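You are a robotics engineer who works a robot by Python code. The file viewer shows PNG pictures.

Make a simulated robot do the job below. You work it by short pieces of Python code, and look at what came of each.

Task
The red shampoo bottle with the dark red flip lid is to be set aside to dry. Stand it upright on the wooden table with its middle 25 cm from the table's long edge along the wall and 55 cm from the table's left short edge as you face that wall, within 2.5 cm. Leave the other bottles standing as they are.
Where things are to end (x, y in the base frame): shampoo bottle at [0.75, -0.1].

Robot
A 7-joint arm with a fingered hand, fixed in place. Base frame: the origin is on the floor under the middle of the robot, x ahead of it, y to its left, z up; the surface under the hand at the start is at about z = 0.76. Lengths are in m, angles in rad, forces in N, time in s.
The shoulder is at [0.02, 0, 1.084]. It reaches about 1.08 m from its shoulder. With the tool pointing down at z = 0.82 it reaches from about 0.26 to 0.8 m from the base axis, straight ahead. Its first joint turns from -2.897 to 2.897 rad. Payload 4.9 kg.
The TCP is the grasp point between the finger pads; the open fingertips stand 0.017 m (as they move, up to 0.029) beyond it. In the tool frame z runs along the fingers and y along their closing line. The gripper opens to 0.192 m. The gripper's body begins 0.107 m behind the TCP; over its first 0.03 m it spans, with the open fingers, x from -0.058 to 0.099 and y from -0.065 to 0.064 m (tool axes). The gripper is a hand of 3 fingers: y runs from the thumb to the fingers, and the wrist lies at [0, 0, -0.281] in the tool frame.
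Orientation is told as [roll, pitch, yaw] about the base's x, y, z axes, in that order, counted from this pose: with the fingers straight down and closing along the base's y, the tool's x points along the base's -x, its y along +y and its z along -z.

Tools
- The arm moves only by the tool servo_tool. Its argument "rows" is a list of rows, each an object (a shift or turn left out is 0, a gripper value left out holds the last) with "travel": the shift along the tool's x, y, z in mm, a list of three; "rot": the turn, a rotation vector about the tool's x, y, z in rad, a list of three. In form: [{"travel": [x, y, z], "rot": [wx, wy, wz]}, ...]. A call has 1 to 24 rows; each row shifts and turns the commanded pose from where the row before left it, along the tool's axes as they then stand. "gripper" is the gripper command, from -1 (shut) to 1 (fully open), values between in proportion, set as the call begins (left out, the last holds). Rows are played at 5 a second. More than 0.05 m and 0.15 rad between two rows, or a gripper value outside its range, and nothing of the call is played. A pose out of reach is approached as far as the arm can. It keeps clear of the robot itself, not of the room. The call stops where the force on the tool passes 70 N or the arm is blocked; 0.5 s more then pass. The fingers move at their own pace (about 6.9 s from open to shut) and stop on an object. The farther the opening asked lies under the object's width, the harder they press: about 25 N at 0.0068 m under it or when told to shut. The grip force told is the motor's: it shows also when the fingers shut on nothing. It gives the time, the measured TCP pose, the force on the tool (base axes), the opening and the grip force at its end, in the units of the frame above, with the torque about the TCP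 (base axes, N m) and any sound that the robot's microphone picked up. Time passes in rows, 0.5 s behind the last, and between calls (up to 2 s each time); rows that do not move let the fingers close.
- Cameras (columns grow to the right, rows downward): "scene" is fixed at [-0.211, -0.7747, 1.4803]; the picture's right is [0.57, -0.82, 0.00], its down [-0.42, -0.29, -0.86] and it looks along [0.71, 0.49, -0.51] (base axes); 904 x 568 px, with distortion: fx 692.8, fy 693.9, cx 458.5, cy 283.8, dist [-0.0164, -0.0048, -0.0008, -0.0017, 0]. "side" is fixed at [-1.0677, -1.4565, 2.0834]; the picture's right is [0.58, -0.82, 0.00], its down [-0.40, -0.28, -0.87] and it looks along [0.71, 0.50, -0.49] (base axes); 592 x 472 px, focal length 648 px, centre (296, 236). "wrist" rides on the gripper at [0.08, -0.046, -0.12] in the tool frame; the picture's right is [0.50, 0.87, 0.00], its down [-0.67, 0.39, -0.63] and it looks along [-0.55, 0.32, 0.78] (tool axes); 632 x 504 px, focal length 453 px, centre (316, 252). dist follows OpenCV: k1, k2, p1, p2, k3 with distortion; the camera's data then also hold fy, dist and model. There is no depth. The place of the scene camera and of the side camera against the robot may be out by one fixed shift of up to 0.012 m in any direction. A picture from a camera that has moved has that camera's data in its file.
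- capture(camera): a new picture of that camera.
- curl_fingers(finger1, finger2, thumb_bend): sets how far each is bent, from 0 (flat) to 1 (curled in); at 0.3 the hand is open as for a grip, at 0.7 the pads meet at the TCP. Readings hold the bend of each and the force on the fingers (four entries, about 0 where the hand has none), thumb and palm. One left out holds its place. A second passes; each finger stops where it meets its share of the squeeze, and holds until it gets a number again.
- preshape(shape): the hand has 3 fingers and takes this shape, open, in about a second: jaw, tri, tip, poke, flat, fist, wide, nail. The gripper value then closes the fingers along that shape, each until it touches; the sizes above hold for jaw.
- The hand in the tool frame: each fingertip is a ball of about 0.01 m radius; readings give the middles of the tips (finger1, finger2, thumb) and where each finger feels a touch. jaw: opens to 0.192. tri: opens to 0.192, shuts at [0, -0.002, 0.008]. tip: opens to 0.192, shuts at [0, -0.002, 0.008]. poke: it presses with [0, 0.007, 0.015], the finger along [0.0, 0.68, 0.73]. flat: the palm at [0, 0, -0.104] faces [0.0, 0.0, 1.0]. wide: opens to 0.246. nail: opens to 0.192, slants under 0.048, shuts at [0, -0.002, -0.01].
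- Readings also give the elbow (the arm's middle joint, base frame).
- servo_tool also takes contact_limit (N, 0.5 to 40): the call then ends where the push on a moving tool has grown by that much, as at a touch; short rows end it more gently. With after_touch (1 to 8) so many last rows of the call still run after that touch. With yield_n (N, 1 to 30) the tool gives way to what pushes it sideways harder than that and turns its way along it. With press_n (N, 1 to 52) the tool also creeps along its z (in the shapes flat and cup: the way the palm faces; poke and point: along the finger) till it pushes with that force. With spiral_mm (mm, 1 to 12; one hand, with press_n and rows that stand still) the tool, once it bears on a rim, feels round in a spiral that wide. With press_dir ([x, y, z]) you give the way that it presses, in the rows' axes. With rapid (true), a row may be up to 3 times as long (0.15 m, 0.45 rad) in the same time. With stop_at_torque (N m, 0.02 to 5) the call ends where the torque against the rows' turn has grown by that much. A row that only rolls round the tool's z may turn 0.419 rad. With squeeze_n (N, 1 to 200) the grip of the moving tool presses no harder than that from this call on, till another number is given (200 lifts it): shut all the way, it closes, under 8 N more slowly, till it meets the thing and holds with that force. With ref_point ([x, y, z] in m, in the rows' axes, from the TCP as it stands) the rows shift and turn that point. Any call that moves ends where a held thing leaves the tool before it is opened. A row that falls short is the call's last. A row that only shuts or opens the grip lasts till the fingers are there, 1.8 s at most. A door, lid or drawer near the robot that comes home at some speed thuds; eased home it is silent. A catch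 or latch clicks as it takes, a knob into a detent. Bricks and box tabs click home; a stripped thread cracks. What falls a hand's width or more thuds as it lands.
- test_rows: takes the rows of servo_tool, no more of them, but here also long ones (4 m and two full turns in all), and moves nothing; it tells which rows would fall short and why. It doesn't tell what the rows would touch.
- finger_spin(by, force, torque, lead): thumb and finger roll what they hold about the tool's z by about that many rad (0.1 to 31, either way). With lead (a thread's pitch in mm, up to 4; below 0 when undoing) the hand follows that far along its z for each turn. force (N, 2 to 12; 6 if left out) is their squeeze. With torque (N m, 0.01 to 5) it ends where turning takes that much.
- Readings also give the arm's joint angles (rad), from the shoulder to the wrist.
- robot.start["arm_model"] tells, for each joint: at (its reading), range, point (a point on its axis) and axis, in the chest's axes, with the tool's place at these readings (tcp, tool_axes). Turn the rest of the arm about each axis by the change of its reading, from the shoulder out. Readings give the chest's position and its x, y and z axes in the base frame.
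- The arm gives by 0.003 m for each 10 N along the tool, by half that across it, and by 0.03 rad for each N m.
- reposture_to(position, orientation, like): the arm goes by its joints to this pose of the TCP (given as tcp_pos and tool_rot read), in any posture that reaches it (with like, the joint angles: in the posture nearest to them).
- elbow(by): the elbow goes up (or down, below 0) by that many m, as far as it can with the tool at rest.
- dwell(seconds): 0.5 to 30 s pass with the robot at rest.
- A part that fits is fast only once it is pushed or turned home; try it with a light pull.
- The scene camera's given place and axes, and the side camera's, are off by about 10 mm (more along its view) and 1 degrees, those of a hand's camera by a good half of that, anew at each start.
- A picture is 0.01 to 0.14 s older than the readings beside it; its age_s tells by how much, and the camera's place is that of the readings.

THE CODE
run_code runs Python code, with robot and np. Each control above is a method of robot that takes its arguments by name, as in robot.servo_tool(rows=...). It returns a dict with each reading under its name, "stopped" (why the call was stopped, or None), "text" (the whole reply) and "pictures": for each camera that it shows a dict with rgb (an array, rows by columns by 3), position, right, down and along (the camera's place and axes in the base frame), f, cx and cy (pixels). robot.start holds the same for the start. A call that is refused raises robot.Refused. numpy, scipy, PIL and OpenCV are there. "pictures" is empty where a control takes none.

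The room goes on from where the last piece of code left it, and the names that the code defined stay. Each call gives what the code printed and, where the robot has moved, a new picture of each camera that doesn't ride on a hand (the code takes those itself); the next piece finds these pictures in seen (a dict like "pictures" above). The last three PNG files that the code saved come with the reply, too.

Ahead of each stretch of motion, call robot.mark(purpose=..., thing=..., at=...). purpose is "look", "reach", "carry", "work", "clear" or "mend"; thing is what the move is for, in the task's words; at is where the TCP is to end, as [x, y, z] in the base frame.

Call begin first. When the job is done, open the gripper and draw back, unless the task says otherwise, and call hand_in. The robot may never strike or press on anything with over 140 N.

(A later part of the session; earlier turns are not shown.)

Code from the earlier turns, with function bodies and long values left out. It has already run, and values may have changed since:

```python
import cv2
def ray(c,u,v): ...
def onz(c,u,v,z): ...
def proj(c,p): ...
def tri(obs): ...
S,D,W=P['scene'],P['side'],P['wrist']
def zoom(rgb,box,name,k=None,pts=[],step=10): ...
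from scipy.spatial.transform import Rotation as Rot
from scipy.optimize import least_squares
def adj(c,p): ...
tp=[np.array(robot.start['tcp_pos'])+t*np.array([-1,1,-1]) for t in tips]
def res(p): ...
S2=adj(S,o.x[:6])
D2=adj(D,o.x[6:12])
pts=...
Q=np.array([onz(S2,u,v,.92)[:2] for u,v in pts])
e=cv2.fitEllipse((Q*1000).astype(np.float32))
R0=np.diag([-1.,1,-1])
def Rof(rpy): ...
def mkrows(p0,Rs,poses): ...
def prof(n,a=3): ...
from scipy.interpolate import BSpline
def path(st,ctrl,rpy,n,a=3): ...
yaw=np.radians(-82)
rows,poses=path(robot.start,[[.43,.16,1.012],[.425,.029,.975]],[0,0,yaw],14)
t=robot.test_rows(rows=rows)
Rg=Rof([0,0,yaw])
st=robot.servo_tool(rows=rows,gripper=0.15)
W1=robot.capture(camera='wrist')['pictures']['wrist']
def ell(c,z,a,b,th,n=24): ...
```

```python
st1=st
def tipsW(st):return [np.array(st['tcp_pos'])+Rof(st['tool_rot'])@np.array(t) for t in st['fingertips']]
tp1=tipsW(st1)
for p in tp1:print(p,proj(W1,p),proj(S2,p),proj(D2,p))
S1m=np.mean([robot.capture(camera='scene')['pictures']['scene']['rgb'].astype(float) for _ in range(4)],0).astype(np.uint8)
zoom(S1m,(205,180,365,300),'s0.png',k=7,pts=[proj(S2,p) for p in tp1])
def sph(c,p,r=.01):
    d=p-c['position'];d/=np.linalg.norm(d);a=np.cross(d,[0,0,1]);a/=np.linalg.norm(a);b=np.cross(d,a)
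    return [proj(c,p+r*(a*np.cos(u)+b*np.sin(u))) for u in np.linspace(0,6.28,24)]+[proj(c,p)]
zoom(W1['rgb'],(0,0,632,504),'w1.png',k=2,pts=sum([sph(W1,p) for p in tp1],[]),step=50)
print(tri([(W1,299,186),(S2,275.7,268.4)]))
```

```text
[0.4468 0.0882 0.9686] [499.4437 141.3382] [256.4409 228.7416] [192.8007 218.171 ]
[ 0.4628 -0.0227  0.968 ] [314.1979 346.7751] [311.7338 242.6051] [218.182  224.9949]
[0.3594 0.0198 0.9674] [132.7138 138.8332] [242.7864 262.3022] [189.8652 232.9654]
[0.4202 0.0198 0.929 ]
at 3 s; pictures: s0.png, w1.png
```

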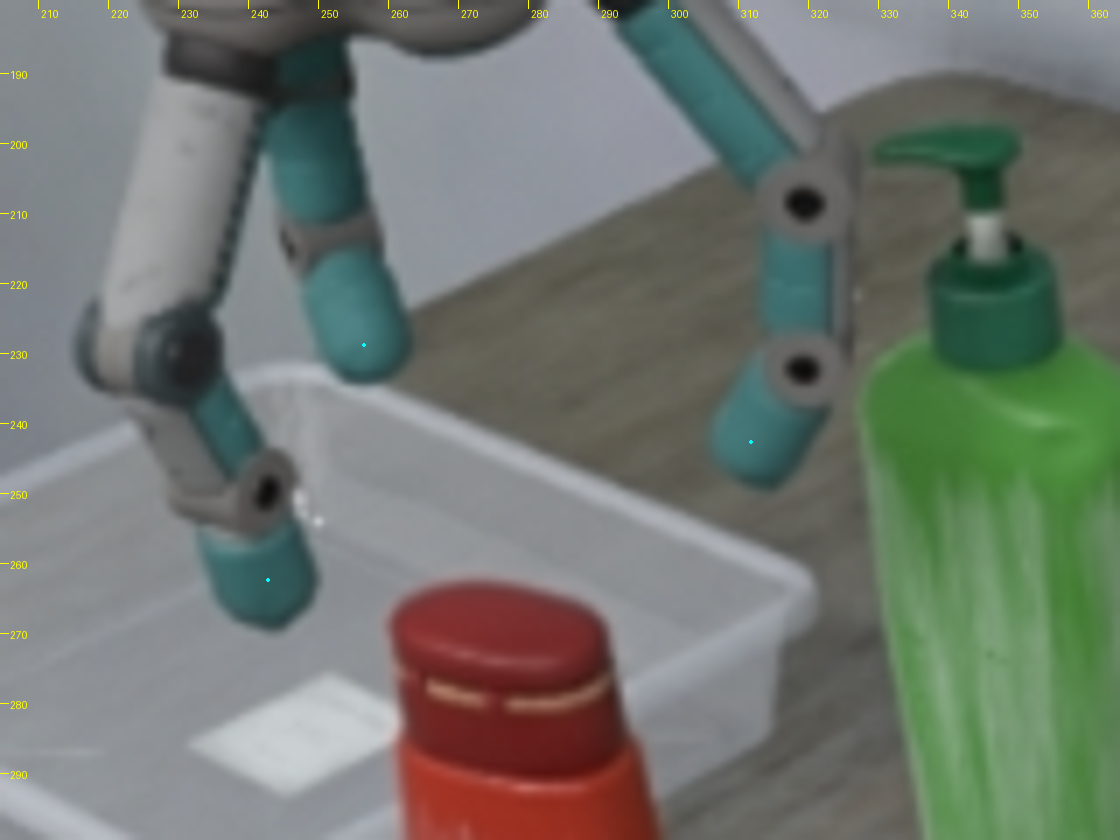

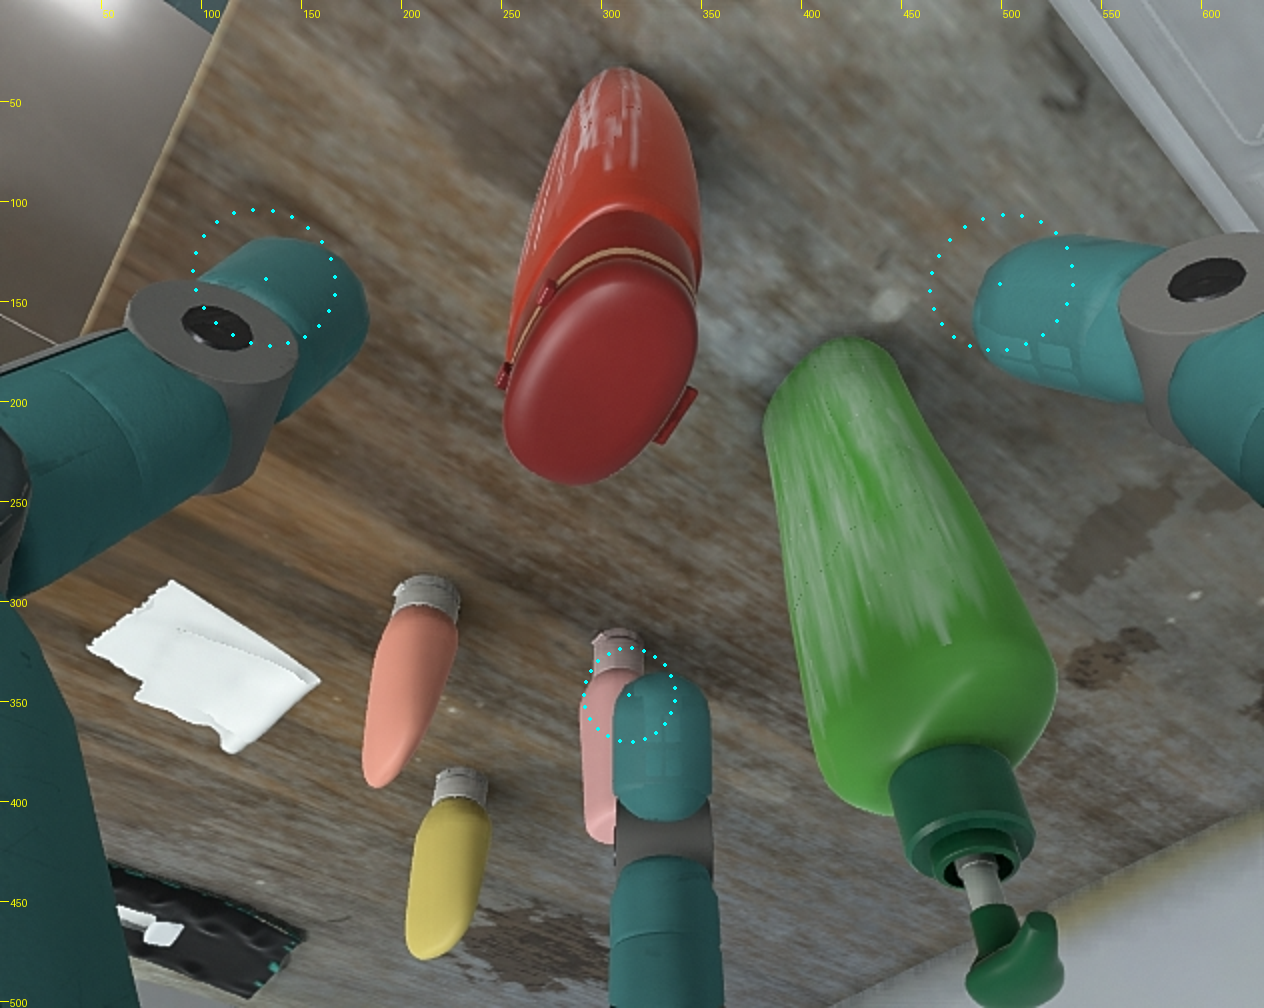

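```python
def adjW(c,p):
    B=np.array([c['right'],c['down'],c['along']]).T
    return adj(c,np.r_[B@p[:3],B@p[3:6]])
def res(p,show=False):
    s=adj(S,p[:6]);d=adj(D,p[6:12]);z=p[12];w0=adjW(W,p[13:19]);w1=adjW(W1,p[13:19])
    r=list(p[:3]/.01)+list(p[3:6]/.015)+list(p[6:9]/.01)+list(p[9:12]/.015)+[(z-.757)/.006]+list(p[13:16]/.006)+list(p[16:19]/.01)
    r+=list(proj(s,tp[0])-(110.5,172))+list(proj(s,tp[2])-(207.5,174))+list(proj(d,tp[2])-(167.1,191.8))+list(proj(d,tp[1])-(155.7,174))
    for q,a,b in zip(tp1,[(256.5,228),(312.3,242.6),(242.8,262.3)],[(521,157),(330.5,360),(149,154)]):
        r+=list((proj(s,q)-a)/.7)+list((proj(w1,q)-b)/2.5)
    r+=list((proj(w0,tp[1])-(329.5,409.5))/2.5)
    for c,u,v,ax,val in [(s,545,565,0,.3),(s,90,313,0,.3),(s,746,566,1,-.75),(s,828,345,1,-.75),(s,300,207,1,.45),(s,100,304,1,.45),(s,400,206,0,1.),(s,800,324,0,1.),(d,221,193,0,1),(d,221,193,1,.45),(d,457,272,0,1),(d,457,272,1,-.75),(d,364,374,0,.3),(d,364,374,1,-.75),(w0,458,0,1,.45),(w0,323,200,1,.45),(w0,205,372,1,.45),(w0,40,353,0,1),(w0,170,389,0,1),(w1,119,0,0,.3),(w1,47,164,0,.3)]:
        r.append((onz(c,u,v,z)[ax]-val)/.005)
    for obs in [[(s,275.7,268.4),(d,202.6,236.3),(w1,299,184)],[(s,345.5,213),(d,232.6,212),(w1,491,441)],[(s,248,284.5),(d,181.6,243.8)]]:
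        X=tri(obs)
        if show:print(X)
        for c,u,v in obs:r+=list((proj(c,X)-(u,v))/(2.5 if c is w1 else 1))
    for a,b in [((463,407.5),(160,340)),((416.5,439.5),(85.5,289.5)),((505.5,432),(116,377)),((453,469),(43,323))]:
        r+=list((proj(w1,onz(s,*a,z+.001))-b)/2)
    return np.array(r)
o=least_squares(res,np.r_[np.zeros(12),.757,np.zeros(6)]);print(o.x,res(o.x,True))
S2=adj(S,o.x[:6]);D2=adj(D,o.x[6:12]);zt=o.x[12];pw=o.x[13:19];W1c=adjW(W1,pw)
lid=[(251,212),(255,190),(266,165),(281,143),(298,131),(314,128.5),(332,135),(344,150),(348,168),(343,192),(328,217),(308,236),(288,242),(268,238),(256,227)]
for z in(.914,.918,.922):
    Q=np.array([onz(W1c,u,v,z)[:2] for u,v in lid]);print(cv2.fitEllipse((Q*1000).astype(np.float32)))
a,b=onz(W1c,272.5,146,.911),onz(W1c,251,187,.911);print(a,b,np.degrees(np.arctan2(*(a-b)[1::-1])))
for n,(u,v) in dict(red=(289.5,351),green=(357,320),pink=(443,347),orange=(423,385),yellow=(522,381)).items():
    print(n,onz(S2,u,v,zt))
```

```text
[0.416  0.0185 0.9278]
[ 0.5549 -0.0118  0.9795]
[0.5157 0.2369 0.776 ]
[ 0.0016 -0.0014 -0.002   0.0048  0.0129 -0.0049 -0.0015 -0.0019  0.0066
 -0.0026 -0.0054  0.0032  0.7579 -0.0063 -0.0035  0.0018  0.008   0.0023
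  0.0032] [ 0.1613 -0.1358 -0.2042  0.3194  0.8589 -0.3234 -0.152  -0.1853  0.6621
 -0.1713 -0.3594  0.2127  0.1581 -1.0545 -0.5858  0.2976  0.7986  0.2328
  0.3205  0.917   0.0981 -0.5783  0.2494  0.0695 -0.3406  0.154   0.0545
  0.1061  0.6309  0.0486 -0.8455 -0.8654 -0.6529 -0.9758 -0.2009  0.3229
 -0.8219  0.4903 -0.2677 -1.2381  0.6333 -2.2885 -1.0549 -0.5135  0.0842
 -0.6551 -0.4253 -0.0258 -0.1841 -0.4967  0.1192  0.3508  1.2389 -1.9779
  0.1695  0.4417  0.734   0.7577 -0.5415 -1.9268 -0.9424 -0.5271 -0.2497
  0.6935 -0.3685  0.0623  0.82    2.0542 -0.2155  0.1713  0.0926  0.0091
  0.1775  0.2742  0.0059  0.0519  0.0237 -0.0295  1.3534 -1.0693 -1.3954
  0.2763  3.5838 -2.9071 -1.7439  0.6957]
((420.4089050292969, 10.220903396606445), (38.31312942504883, 63.11262512207031), 13.559942245483398)
((419.0426940917969, 12.199238777160645), (37.45298385620117, 61.69577407836914), 13.559924125671387)
((417.67645263671875, 14.177578926086426), (36.592872619628906, 60.278907775878906), 13.559937477111816)
[0.3992 0.0198 0.911 ] [ 0.4031 -0.0029  0.911 ] 99.56318487126329
red [0.4222 0.0261 0.7579]
green [ 0.5603 -0.0076  0.7579]
pink [ 0.5803 -0.1901  0.7579]
orange [ 0.4778 -0.2235  0.7579]
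yellow [ 0.5758 -0.3521  0.7579]
at 3 s; pictures: none, as the robot has not moved
```

```python
yaw=np.radians(-79)
g=[.4203,.0188,.871]
rows,_=path(st,[[.4205,.019,.945],g],[0,0,yaw],7,2.5)
robot.mark(purpose='reach',thing='red shampoo bottle',at=g)
st=robot.servo_tool(rows=rows,gripper=-0.15);print(st['text'])
W2=adjW(robot.capture(camera='wrist')['pictures']['wrist'],pw)
zoom(W2['rgb'],(0,0,632,504),'w1.png',k=2,pts=[proj(W2,p) for p in ell([.4165,.018],.926,.029,.018,.19)],step=50)
```

```text
time: 5.1
tcp_pos: [0.4233, 0.0184, 0.8702]
tool_rot: [-0.001, 0.0, -1.386]
contact_force: [-0.2, -0.9, 0.0]
torque: [0.03, 0.02, 0.02]
gripper_width: 0.0807
grip_force: 0.0
shape: jaw
bend: [0.53, 0.53, 0.53]
finger forces: [0.0, 0.0, 0.1, 0.0, 0.0, 0.0]
fingertips: [[0.044, 0.0252, 0.0079], [-0.0443, 0.0247, 0.0078], [-0.0002, -0.0503, 0.0078]]
joint angles: [-0.216, -0.099, 0.403, 2.061, 0.0, 0.778, 0.031]
elbow: [0.0938, 0.0183, 1.4239]
joints allow a turn about the tool's z of: [2.967, -2.967]
chest position: [-0.0011, 0.0002, 1.0849]
chest axes: [[1.0, 0.0, 0.0], [0.0, 1.0, 0.0], [0.0, 0.0, 1.0]]
at 5 s; pictures: scene, side, w1.png
```

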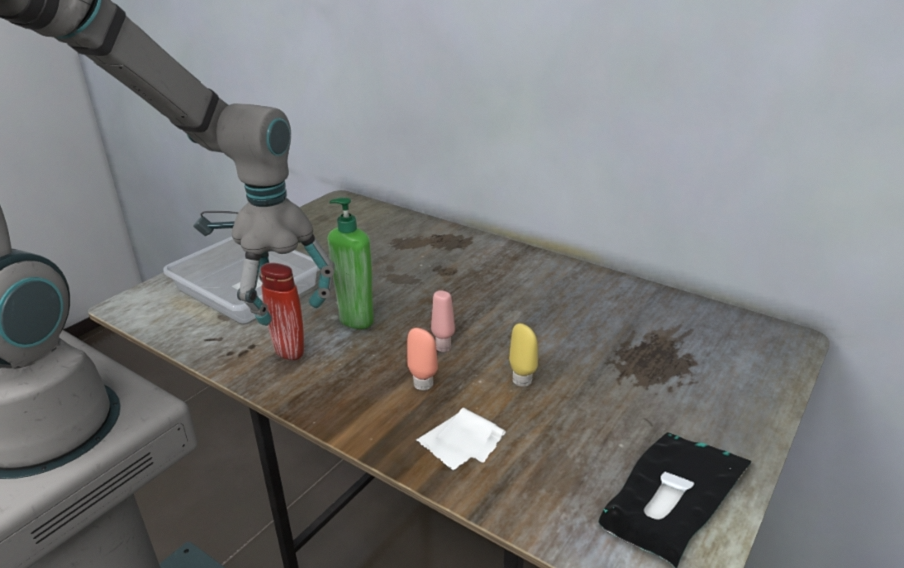

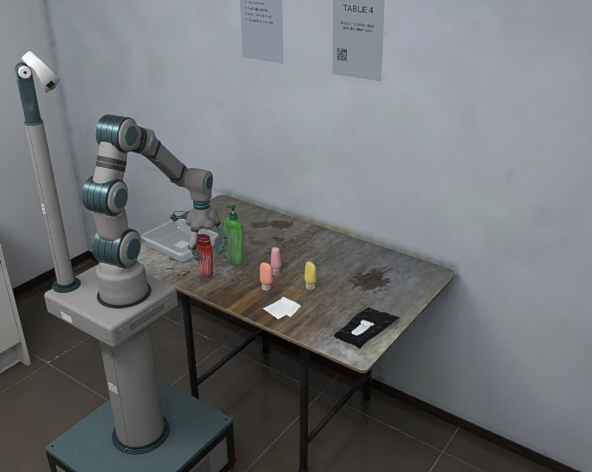

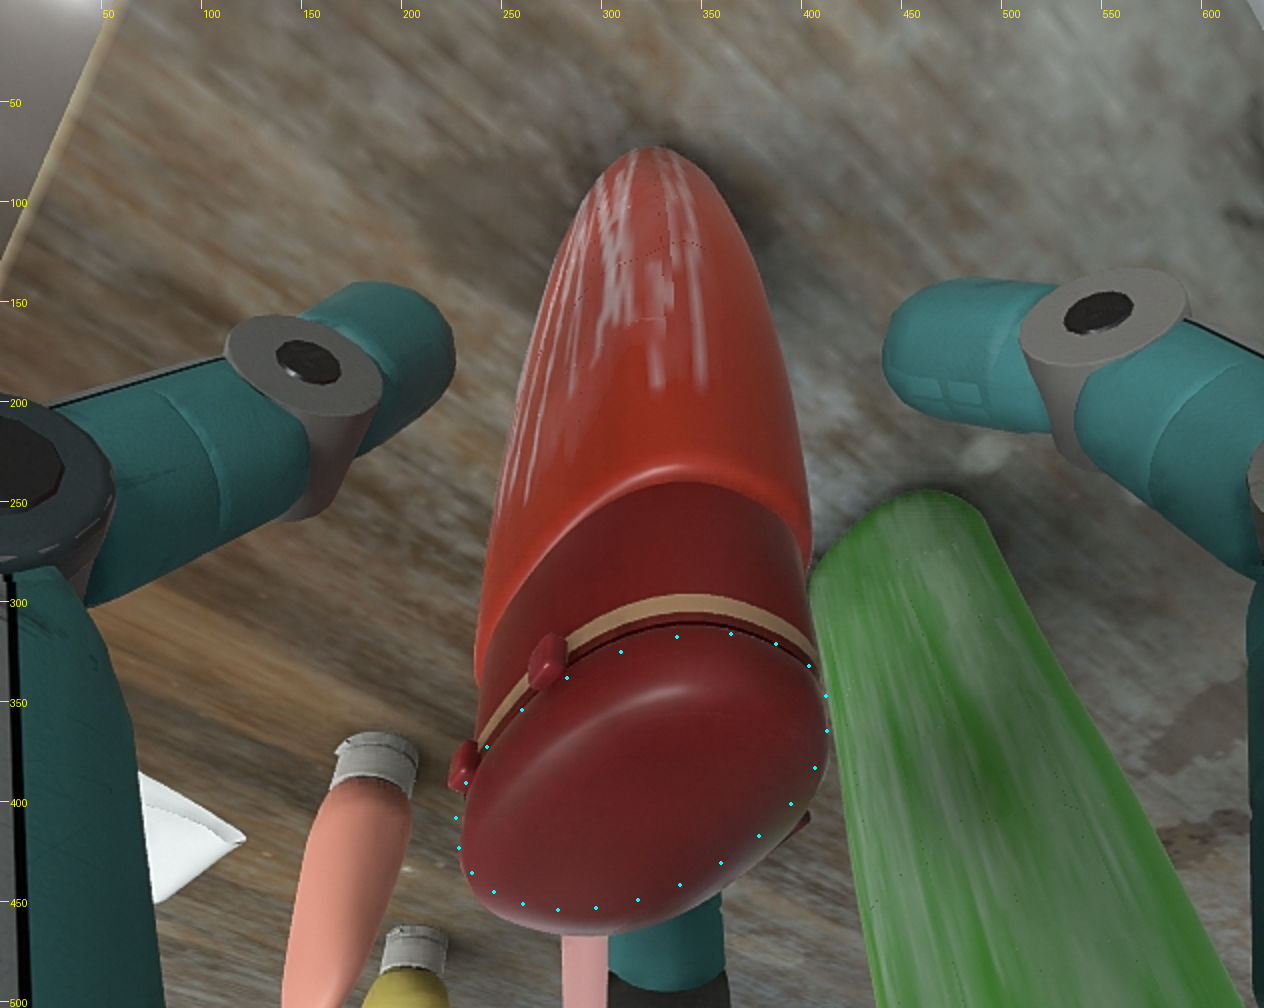

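```python
robot.mark(purpose='reach',thing='red shampoo bottle',at=[.4218,.0178,.870])
st=robot.servo_tool(rows=[{'travel':[-.4,-1.6,0]}]+[{'travel':[0,0,0]}]*7,gripper=-1,squeeze_n=18);print(st['text'])
W3=adjW(robot.capture(camera='wrist')['pictures']['wrist'],pw)
zoom(W3['rgb'],(0,0,632,504),'w1.png',k=2,pts=[proj(W3,p) for p in ell([.4165,.018],.926,.029,.018,.19)],step=50)
```

```text
time: 7.1
tcp_pos: [0.4208, 0.0172, 0.8688]
tool_rot: [-0.003, 0.0, -1.379]
contact_force: [0.0, 0.3, 0.1]
mean force: [0.17, 0.12, 0.27]
torque: [-0.02, 0.01, -0.02]
gripper_width: 0.0447
grip_force: 18.3
shape: jaw
bend: [0.62, 0.62, 0.6]
finger forces: [13.2, 12.1, 0.0, 0.1, 17.3, 0.0]
fingertips: [[0.0247, 0.0163, 0.0075], [-0.0255, 0.0152, 0.0059], [0.0001, -0.0319, 0.0071]]
touch: [[0.0225, 0.0106, 0.0072], [-0.0215, 0.0088, 0.0072], [0.0005, -0.0251, 0.0062]]
joint angles: [-0.216, -0.101, 0.405, 2.066, 0.0, 0.773, 0.023]
elbow: [0.0938, 0.0183, 1.4239]
joints allow a turn about the tool's z of: [2.967, -2.967]
chest position: [-0.001, 0.0002, 1.0849]
chest axes: [[1.0, 0.0, -0.0001], [0.0, 1.0, 0.0], [0.0001, 0.0, 1.0]]
at 7 s; pictures: scene, side, w1.png
```

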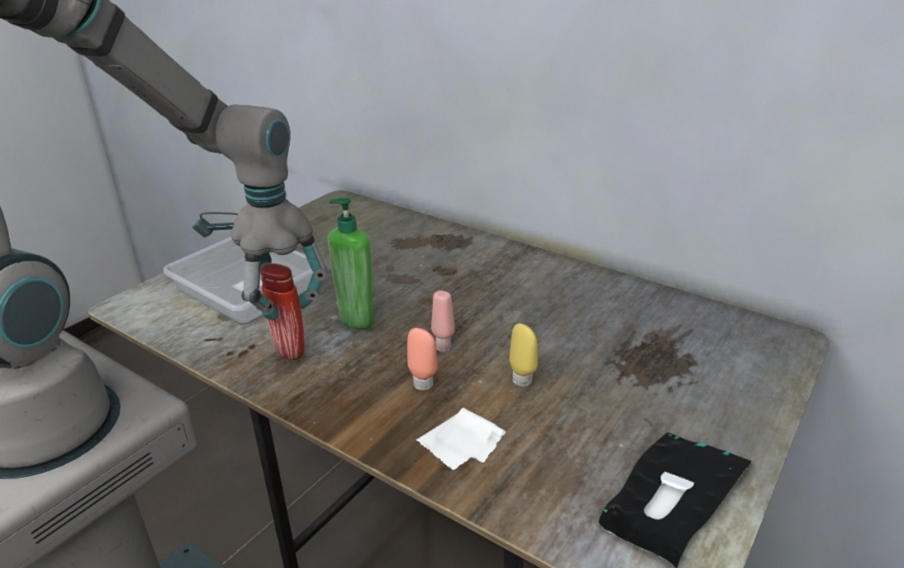

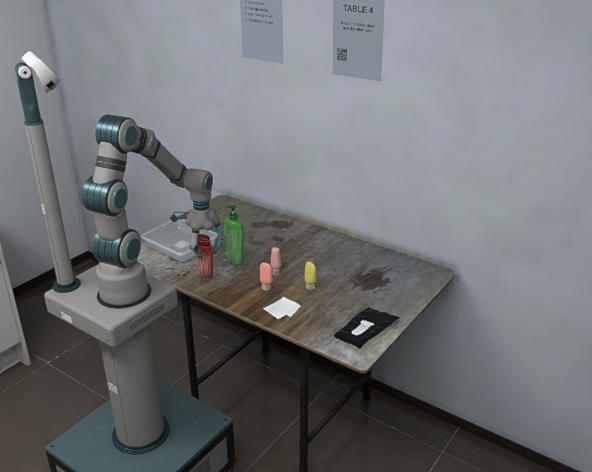

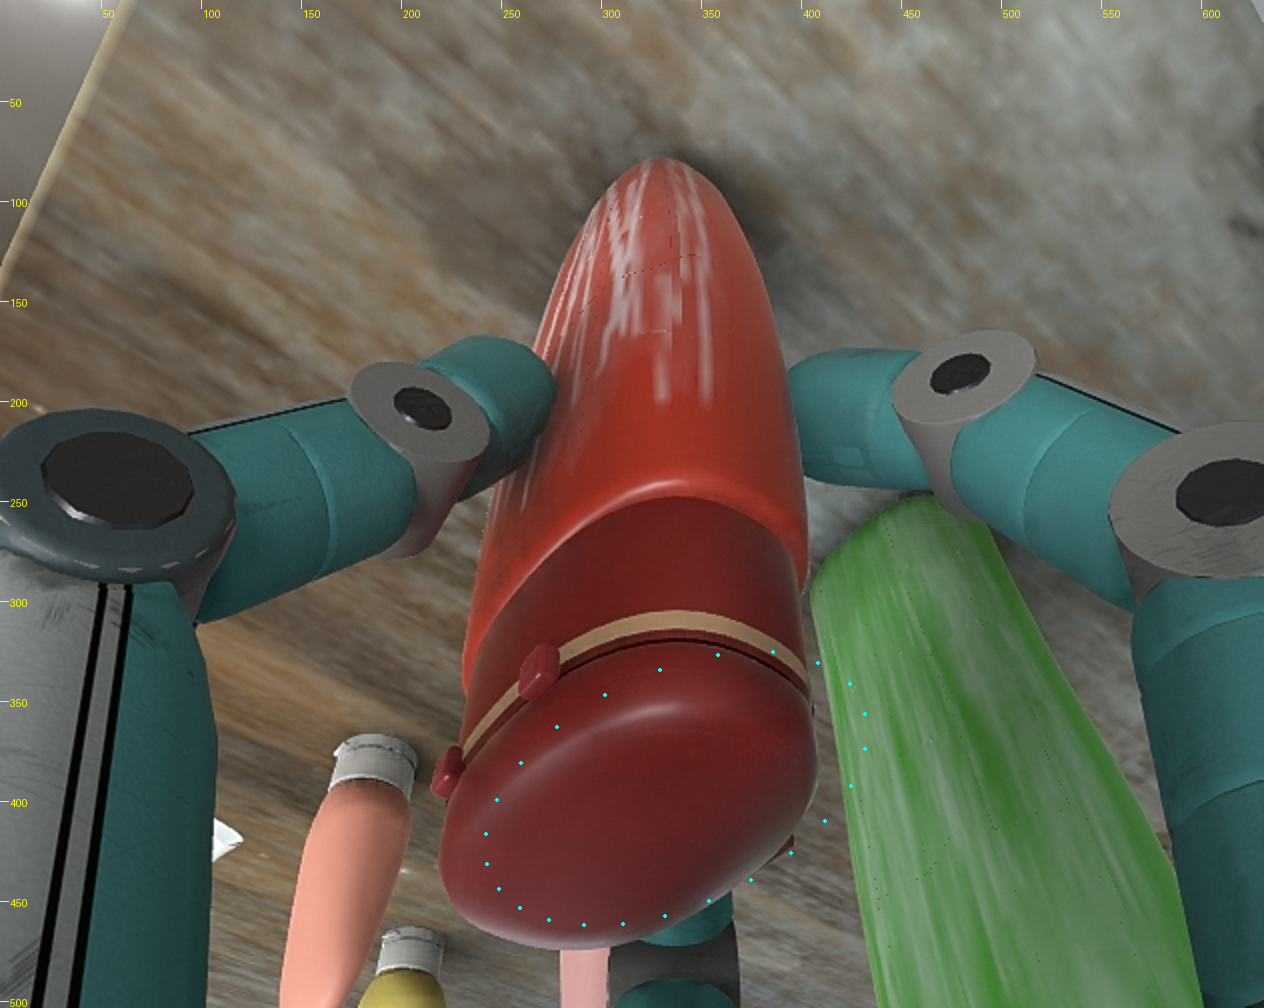

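```python
stg=st
e=[.44,-.06,1.01]
rows,poses=path(st,[[.418,.015,.985],e],[0,0,yaw],8,2.5)
robot.mark(purpose='carry',thing='red shampoo bottle',at=[.755,-.099,.87])
st=robot.servo_tool(rows=rows);print(st['text'])
W4=adjW(robot.capture(camera='wrist')['pictures']['wrist'],pw)
zoom(W4['rgb'],(0,0,632,504),'w1.png',k=2,step=50)
```

```text
time: 9.1
tcp_pos: [0.4376, -0.0588, 1.0103]
tool_rot: [0.003, -0.002, -1.376]
contact_force: [0.1, 0.2, -0.9]
torque: [0.01, -0.03, 0.0]
gripper_width: 0.0447
grip_force: 18.3
shape: jaw
bend: [0.62, 0.63, 0.6]
finger forces: [14.2, 12.2, 0.0, 0.0, 20.0, 0.0]
fingertips: [[0.0248, 0.0143, 0.007], [-0.0253, 0.0137, 0.0069], [0.0, -0.0329, 0.0061]]
touch: [[0.0218, 0.007, 0.0074], [-0.0216, 0.0087, 0.0071], [-0.001, -0.0262, 0.0073]]
joint angles: [-0.021, -0.188, 0.257, 1.951, 0.0, 1.117, -0.173]
elbow: [0.0382, 0.0007, 1.4405]
joints allow a turn about the tool's z of: [3.142, -2.793]
chest position: [-0.0011, 0.0002, 1.0849]
chest axes: [[1.0, 0.0, 0.0], [0.0, 1.0, 0.0], [0.0, 0.0, 1.0]]
at 9 s; pictures: scene, side, w1.png
```

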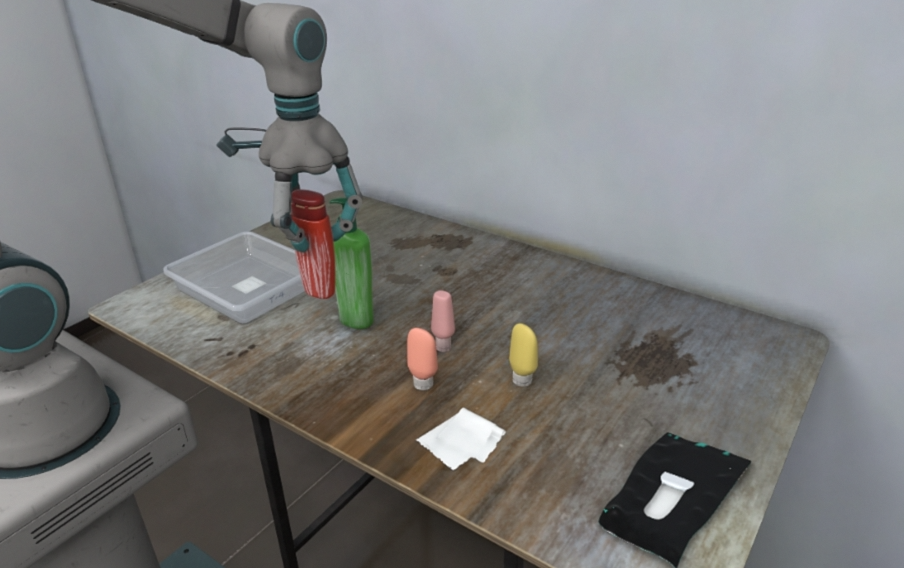

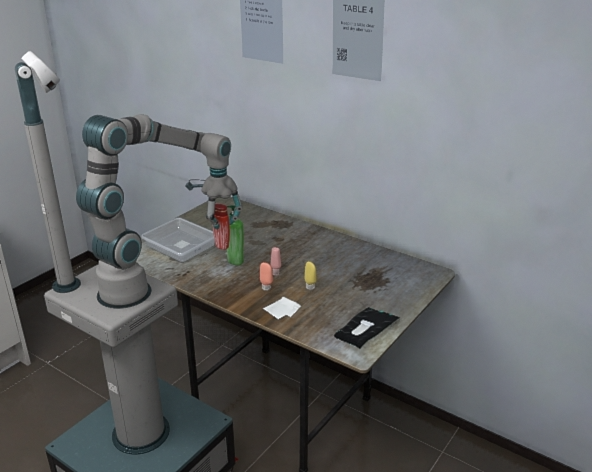

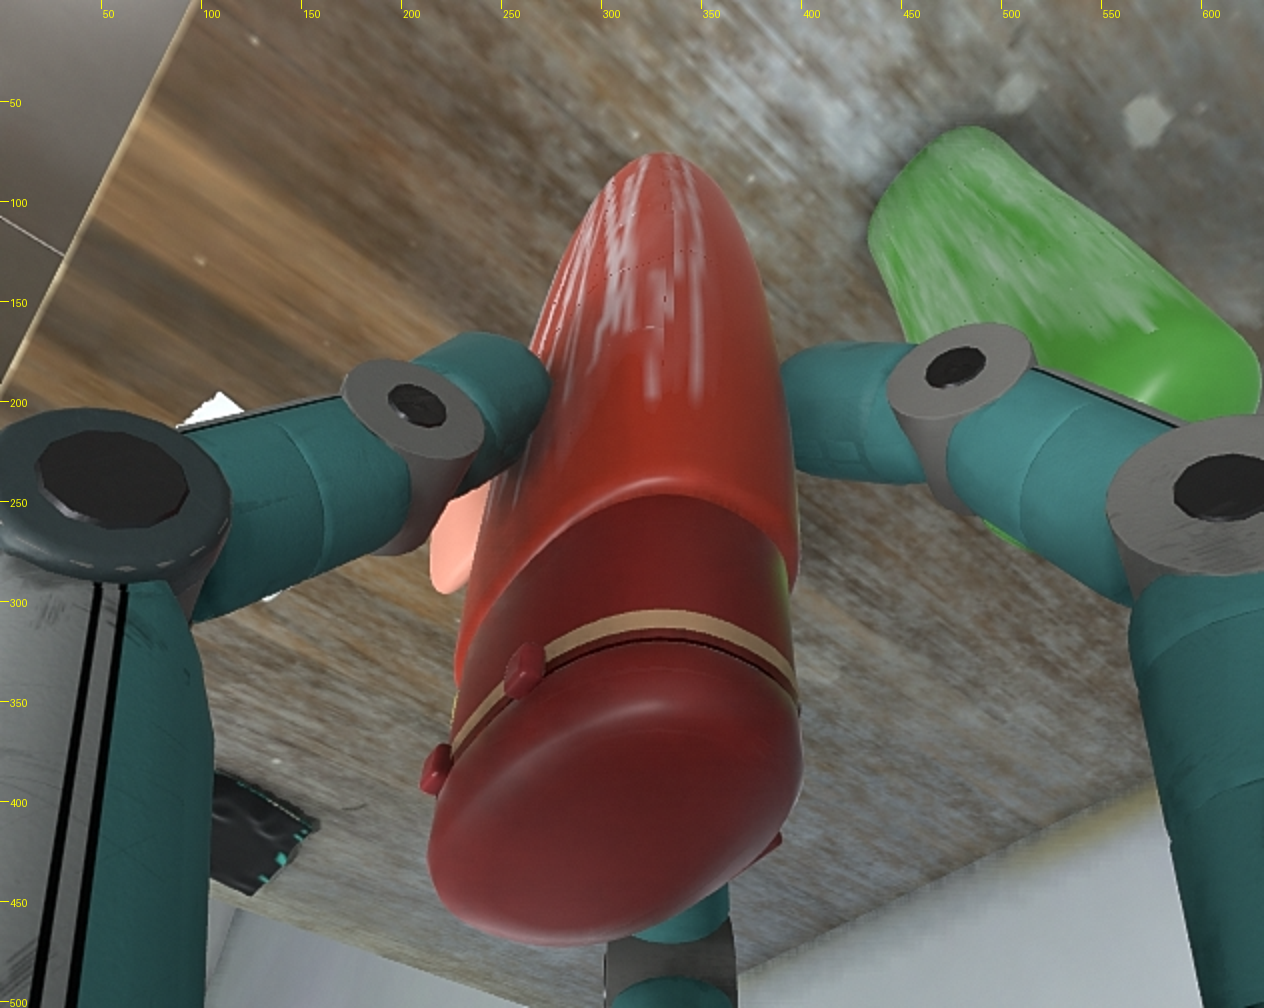

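```python
ax=np.array([-np.sin(np.radians(11)),np.cos(np.radians(11)),0])
Rt=Rot.from_rotvec(ax*.032).as_matrix()@Rof([0,0,yaw])
rpy=Rot.from_matrix(Rt@R0.T).as_euler('xyz');print(rpy)
cur=dict(st);cur['tcp_pos']=[.4388,-.0594,1.0103]
rows,poses=path(cur,[[.47,-.145,1.02],[.62,-.15,1.02],[.757,-.099,.99],[.757,-.099,.882]],rpy,17,3)
print(np.array([p for p,_ in poses]))
t=robot.test_rows(rows=rows);print(t['text'])
if 'every row is in reach' in t['text']:
    robot.mark(purpose='carry',thing='red shampoo bottle',at=[.757,-.099,.87])
    st=robot.servo_tool(rows=rows);print(st['text'])
    W5=adjW(robot.capture(camera='wrist')['pictures']['wrist'],pw)
    zoom(W5['rgb'],(0,0,632,504),'w1.png',k=2,step=50)
    s=robot.capture(camera='scene')['pictures']['scene']
    zoom(s['rgb'],(390,170,530,320),'s0.png',k=7,pts=[proj(S2,p) for p in ell([.75,-.1],.926+.013,.029,.018,.19)+ell([.75,-.1],zt,.025,.016,.19)])
```

```text
[-0.032   0.     -1.3788]
[[ 0.4414 -0.0662  1.0111]
 [ 0.4487 -0.0823  1.0129]
 [ 0.4636 -0.1061  1.0156]
 [ 0.4858 -0.128   1.018 ]
 [ 0.5136 -0.1422  1.0195]
 [ 0.5445 -0.1475  1.02  ]
 [ 0.5758 -0.1473  1.0194]
 [ 0.607  -0.1446  1.0173]
 [ 0.6378 -0.1394  1.0139]
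 [ 0.6678 -0.1315  1.0092]
 [ 0.6968 -0.1214  1.0028]
 [ 0.7227 -0.1118  0.9883]
 [ 0.7413 -0.1049  0.9642]
 [ 0.7517 -0.101   0.9349]
 [ 0.756  -0.0994  0.9071]
 [ 0.7569 -0.099   0.8893]
 [ 0.757  -0.099   0.882 ]]
every row is in reach
fingertips at the last pose, as now bent (base frame): [[0.766, -0.073, 0.876], [0.775, -0.122, 0.876], [0.724, -0.106, 0.877]]
time: 13.0
tcp_pos: [0.7576, -0.1003, 0.8824]
tool_rot: [-0.031, -0.004, -1.386]
contact_force: [-0.4, 0.1, -1.1]
torque: [0.01, -0.03, -0.01]
gripper_width: 0.0453
grip_force: 18.0
shape: jaw
bend: [0.63, 0.62, 0.6]
finger forces: [13.2, 11.7, 0.1, 0.0, 20.9, 0.0]
fingertips: [[0.0249, 0.0127, 0.007], [-0.0249, 0.013, 0.0073], [0.0008, -0.0348, 0.0075]]
touch: [[0.0212, 0.0086, 0.0067], [-0.0224, 0.0077, 0.0081], [-0.0016, -0.0277, 0.0078]]
joint angles: [0.038, 1.0, 0.079, 0.747, -0.01, 1.346, -0.222]
elbow: [0.3474, -0.013, 1.2319]
joints allow a turn about the tool's z of: [3.142, -2.793]
chest position: [-0.001, 0.0002, 1.0849]
chest axes: [[1.0, 0.0, -0.0001], [0.0, 1.0, 0.0], [0.0001, 0.0, 1.0]]
at 13 s; pictures: scene, side, w1.png, s0.png
```

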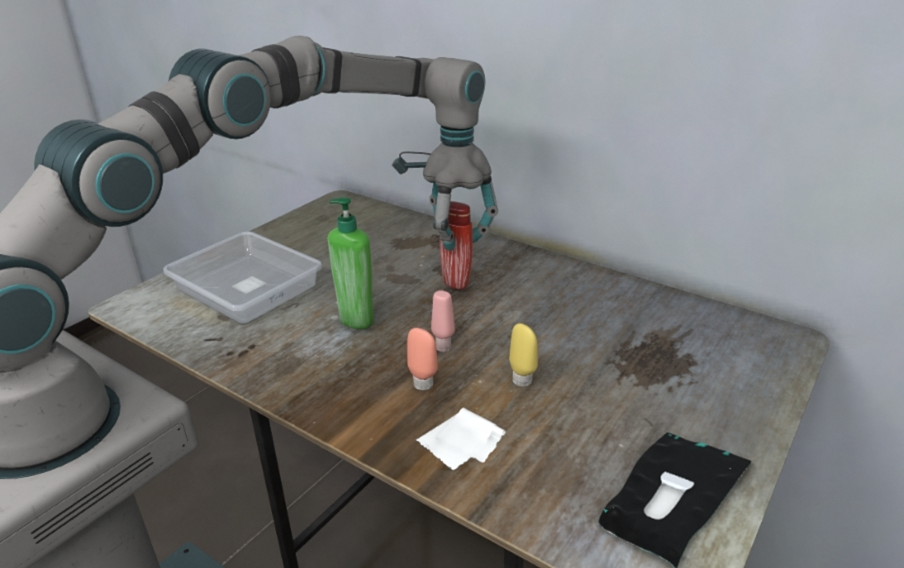

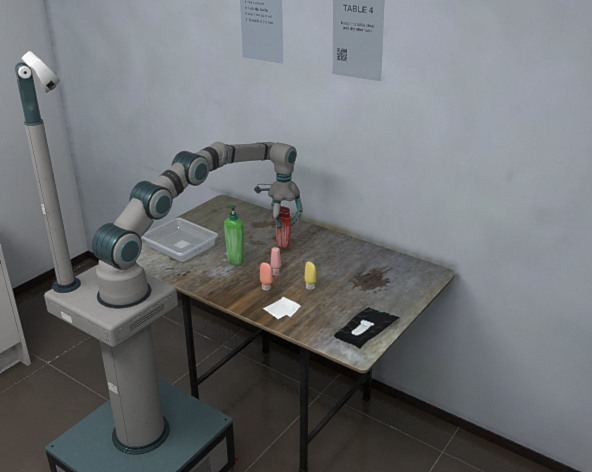

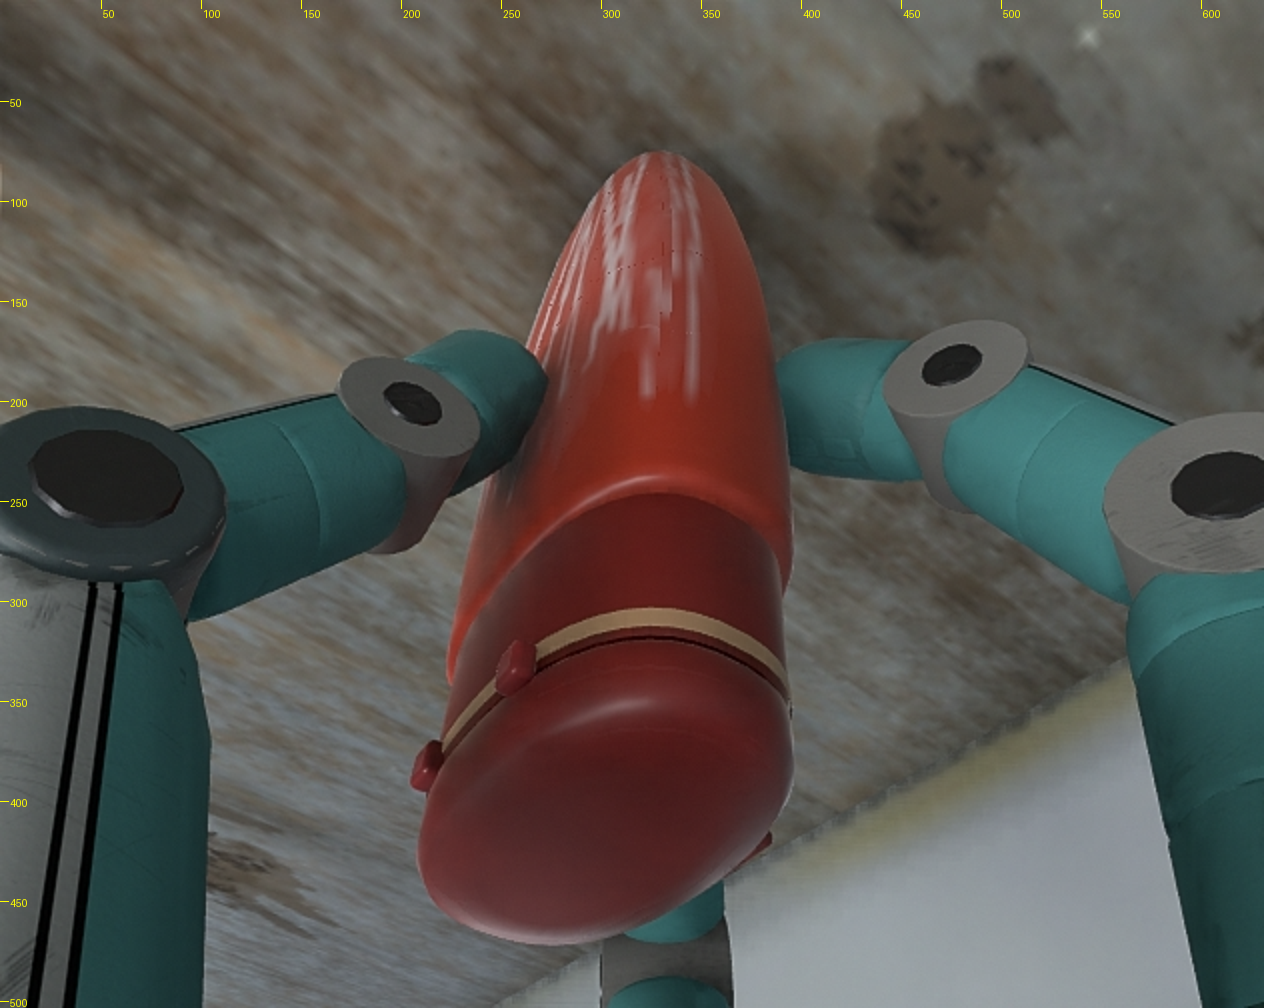

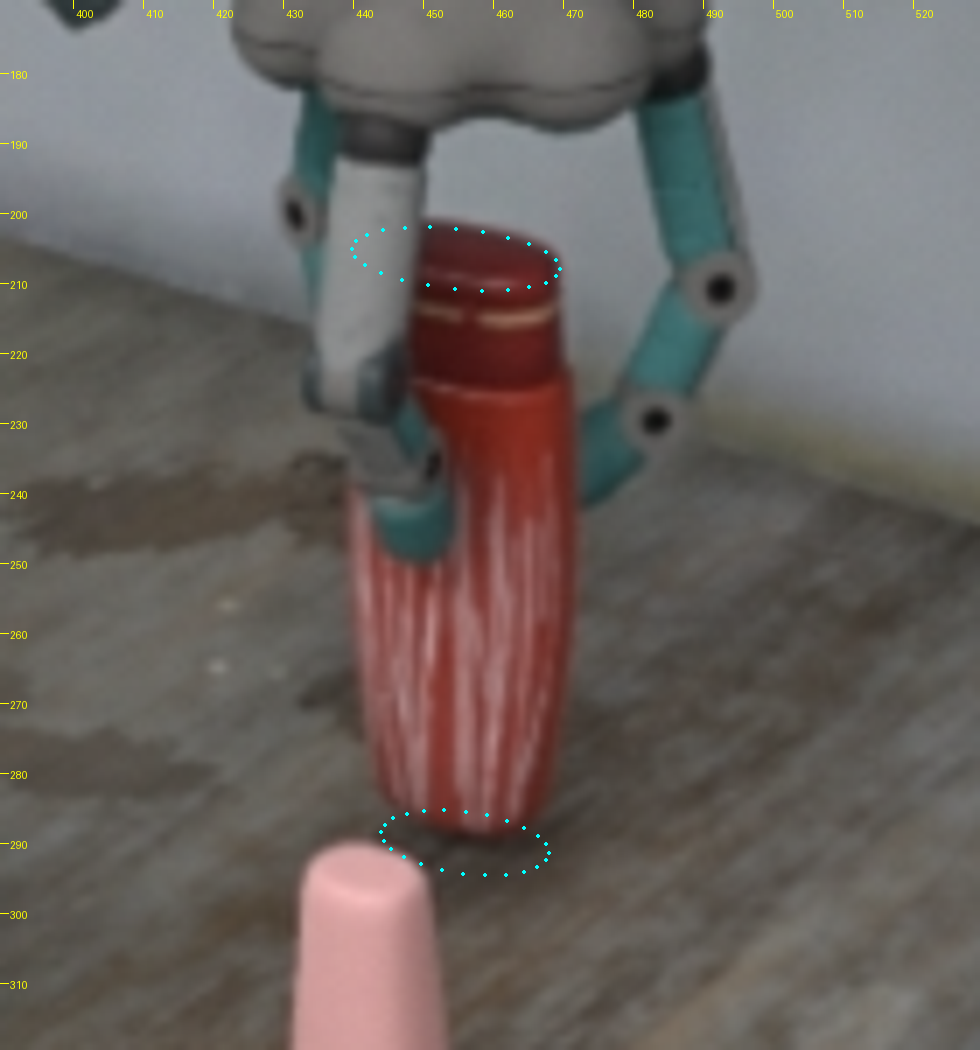

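```python
print('far edge',onz(W5,560,331,zt),onz(W5,400,418,zt))
R=Rof(st['tool_rot'])
rows=[{'travel':(R.T@np.array([0,0,-d])).tolist()} for d in [4,4,3,2,1.5,1.5,1.5]]
robot.mark(purpose='carry',thing='red shampoo bottle',at=[.757,-.1,.868])
st=robot.servo_tool(rows=rows,contact_limit=3);print(st['text'])
W6=adjW(robot.capture(camera='wrist')['pictures']['wrist'],pw)
zoom(W6['rgb'],(0,0,632,504),'w1.png',k=2,step=50)
s=robot.capture(camera='scene')['pictures']['scene']
zoom(s['rgb'],(390,170,530,320),'s0.png',k=7,pts=[proj(S2,p) for p in ell([.75,-.1],.926,.029,.018,.19)+ell([.75,-.1],zt,.025,.016,.19)])
```

```text
far edge [ 1.0022 -0.1112  0.7579] [ 0.9996 -0.2749  0.7579]
time: 15.0
tcp_pos: [0.7564, -0.1, 0.8687]
tool_rot: [-0.033, -0.004, -1.386]
contact_force: [-0.8, 0.4, 0.4]
torque: [-0.01, -0.01, -0.01]
gripper_width: 0.0454
grip_force: 17.9
shape: jaw
bend: [0.62, 0.62, 0.6]
finger forces: [12.9, 11.9, 0.0, 0.1, 21.8, 0.0]
fingertips: [[0.0252, 0.0143, 0.0066], [-0.0259, 0.013, 0.0066], [-0.0006, -0.0335, 0.0074]]
touch: [[0.0209, 0.0079, 0.0076], [-0.0229, 0.0063, 0.007], [-0.0013, -0.0279, 0.0071]]
joint angles: [0.038, 1.012, 0.087, 0.749, -0.01, 1.325, -0.222]
elbow: [0.3499, -0.0145, 1.2264]
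joints allow a turn about the tool's z of: [3.142, -2.793]
chest position: [-0.001, 0.0002, 1.0849]
chest axes: [[1.0, 0.0, -0.0001], [0.0, 1.0, 0.0], [0.0001, 0.0, 1.0]]
stopped in row 7: the force on the tool changed by as much as was asked; the commanded pose now lies on the row's line, as far along as the tool got
at 15 s; pictures: scene, side, w1.png, s0.png
```

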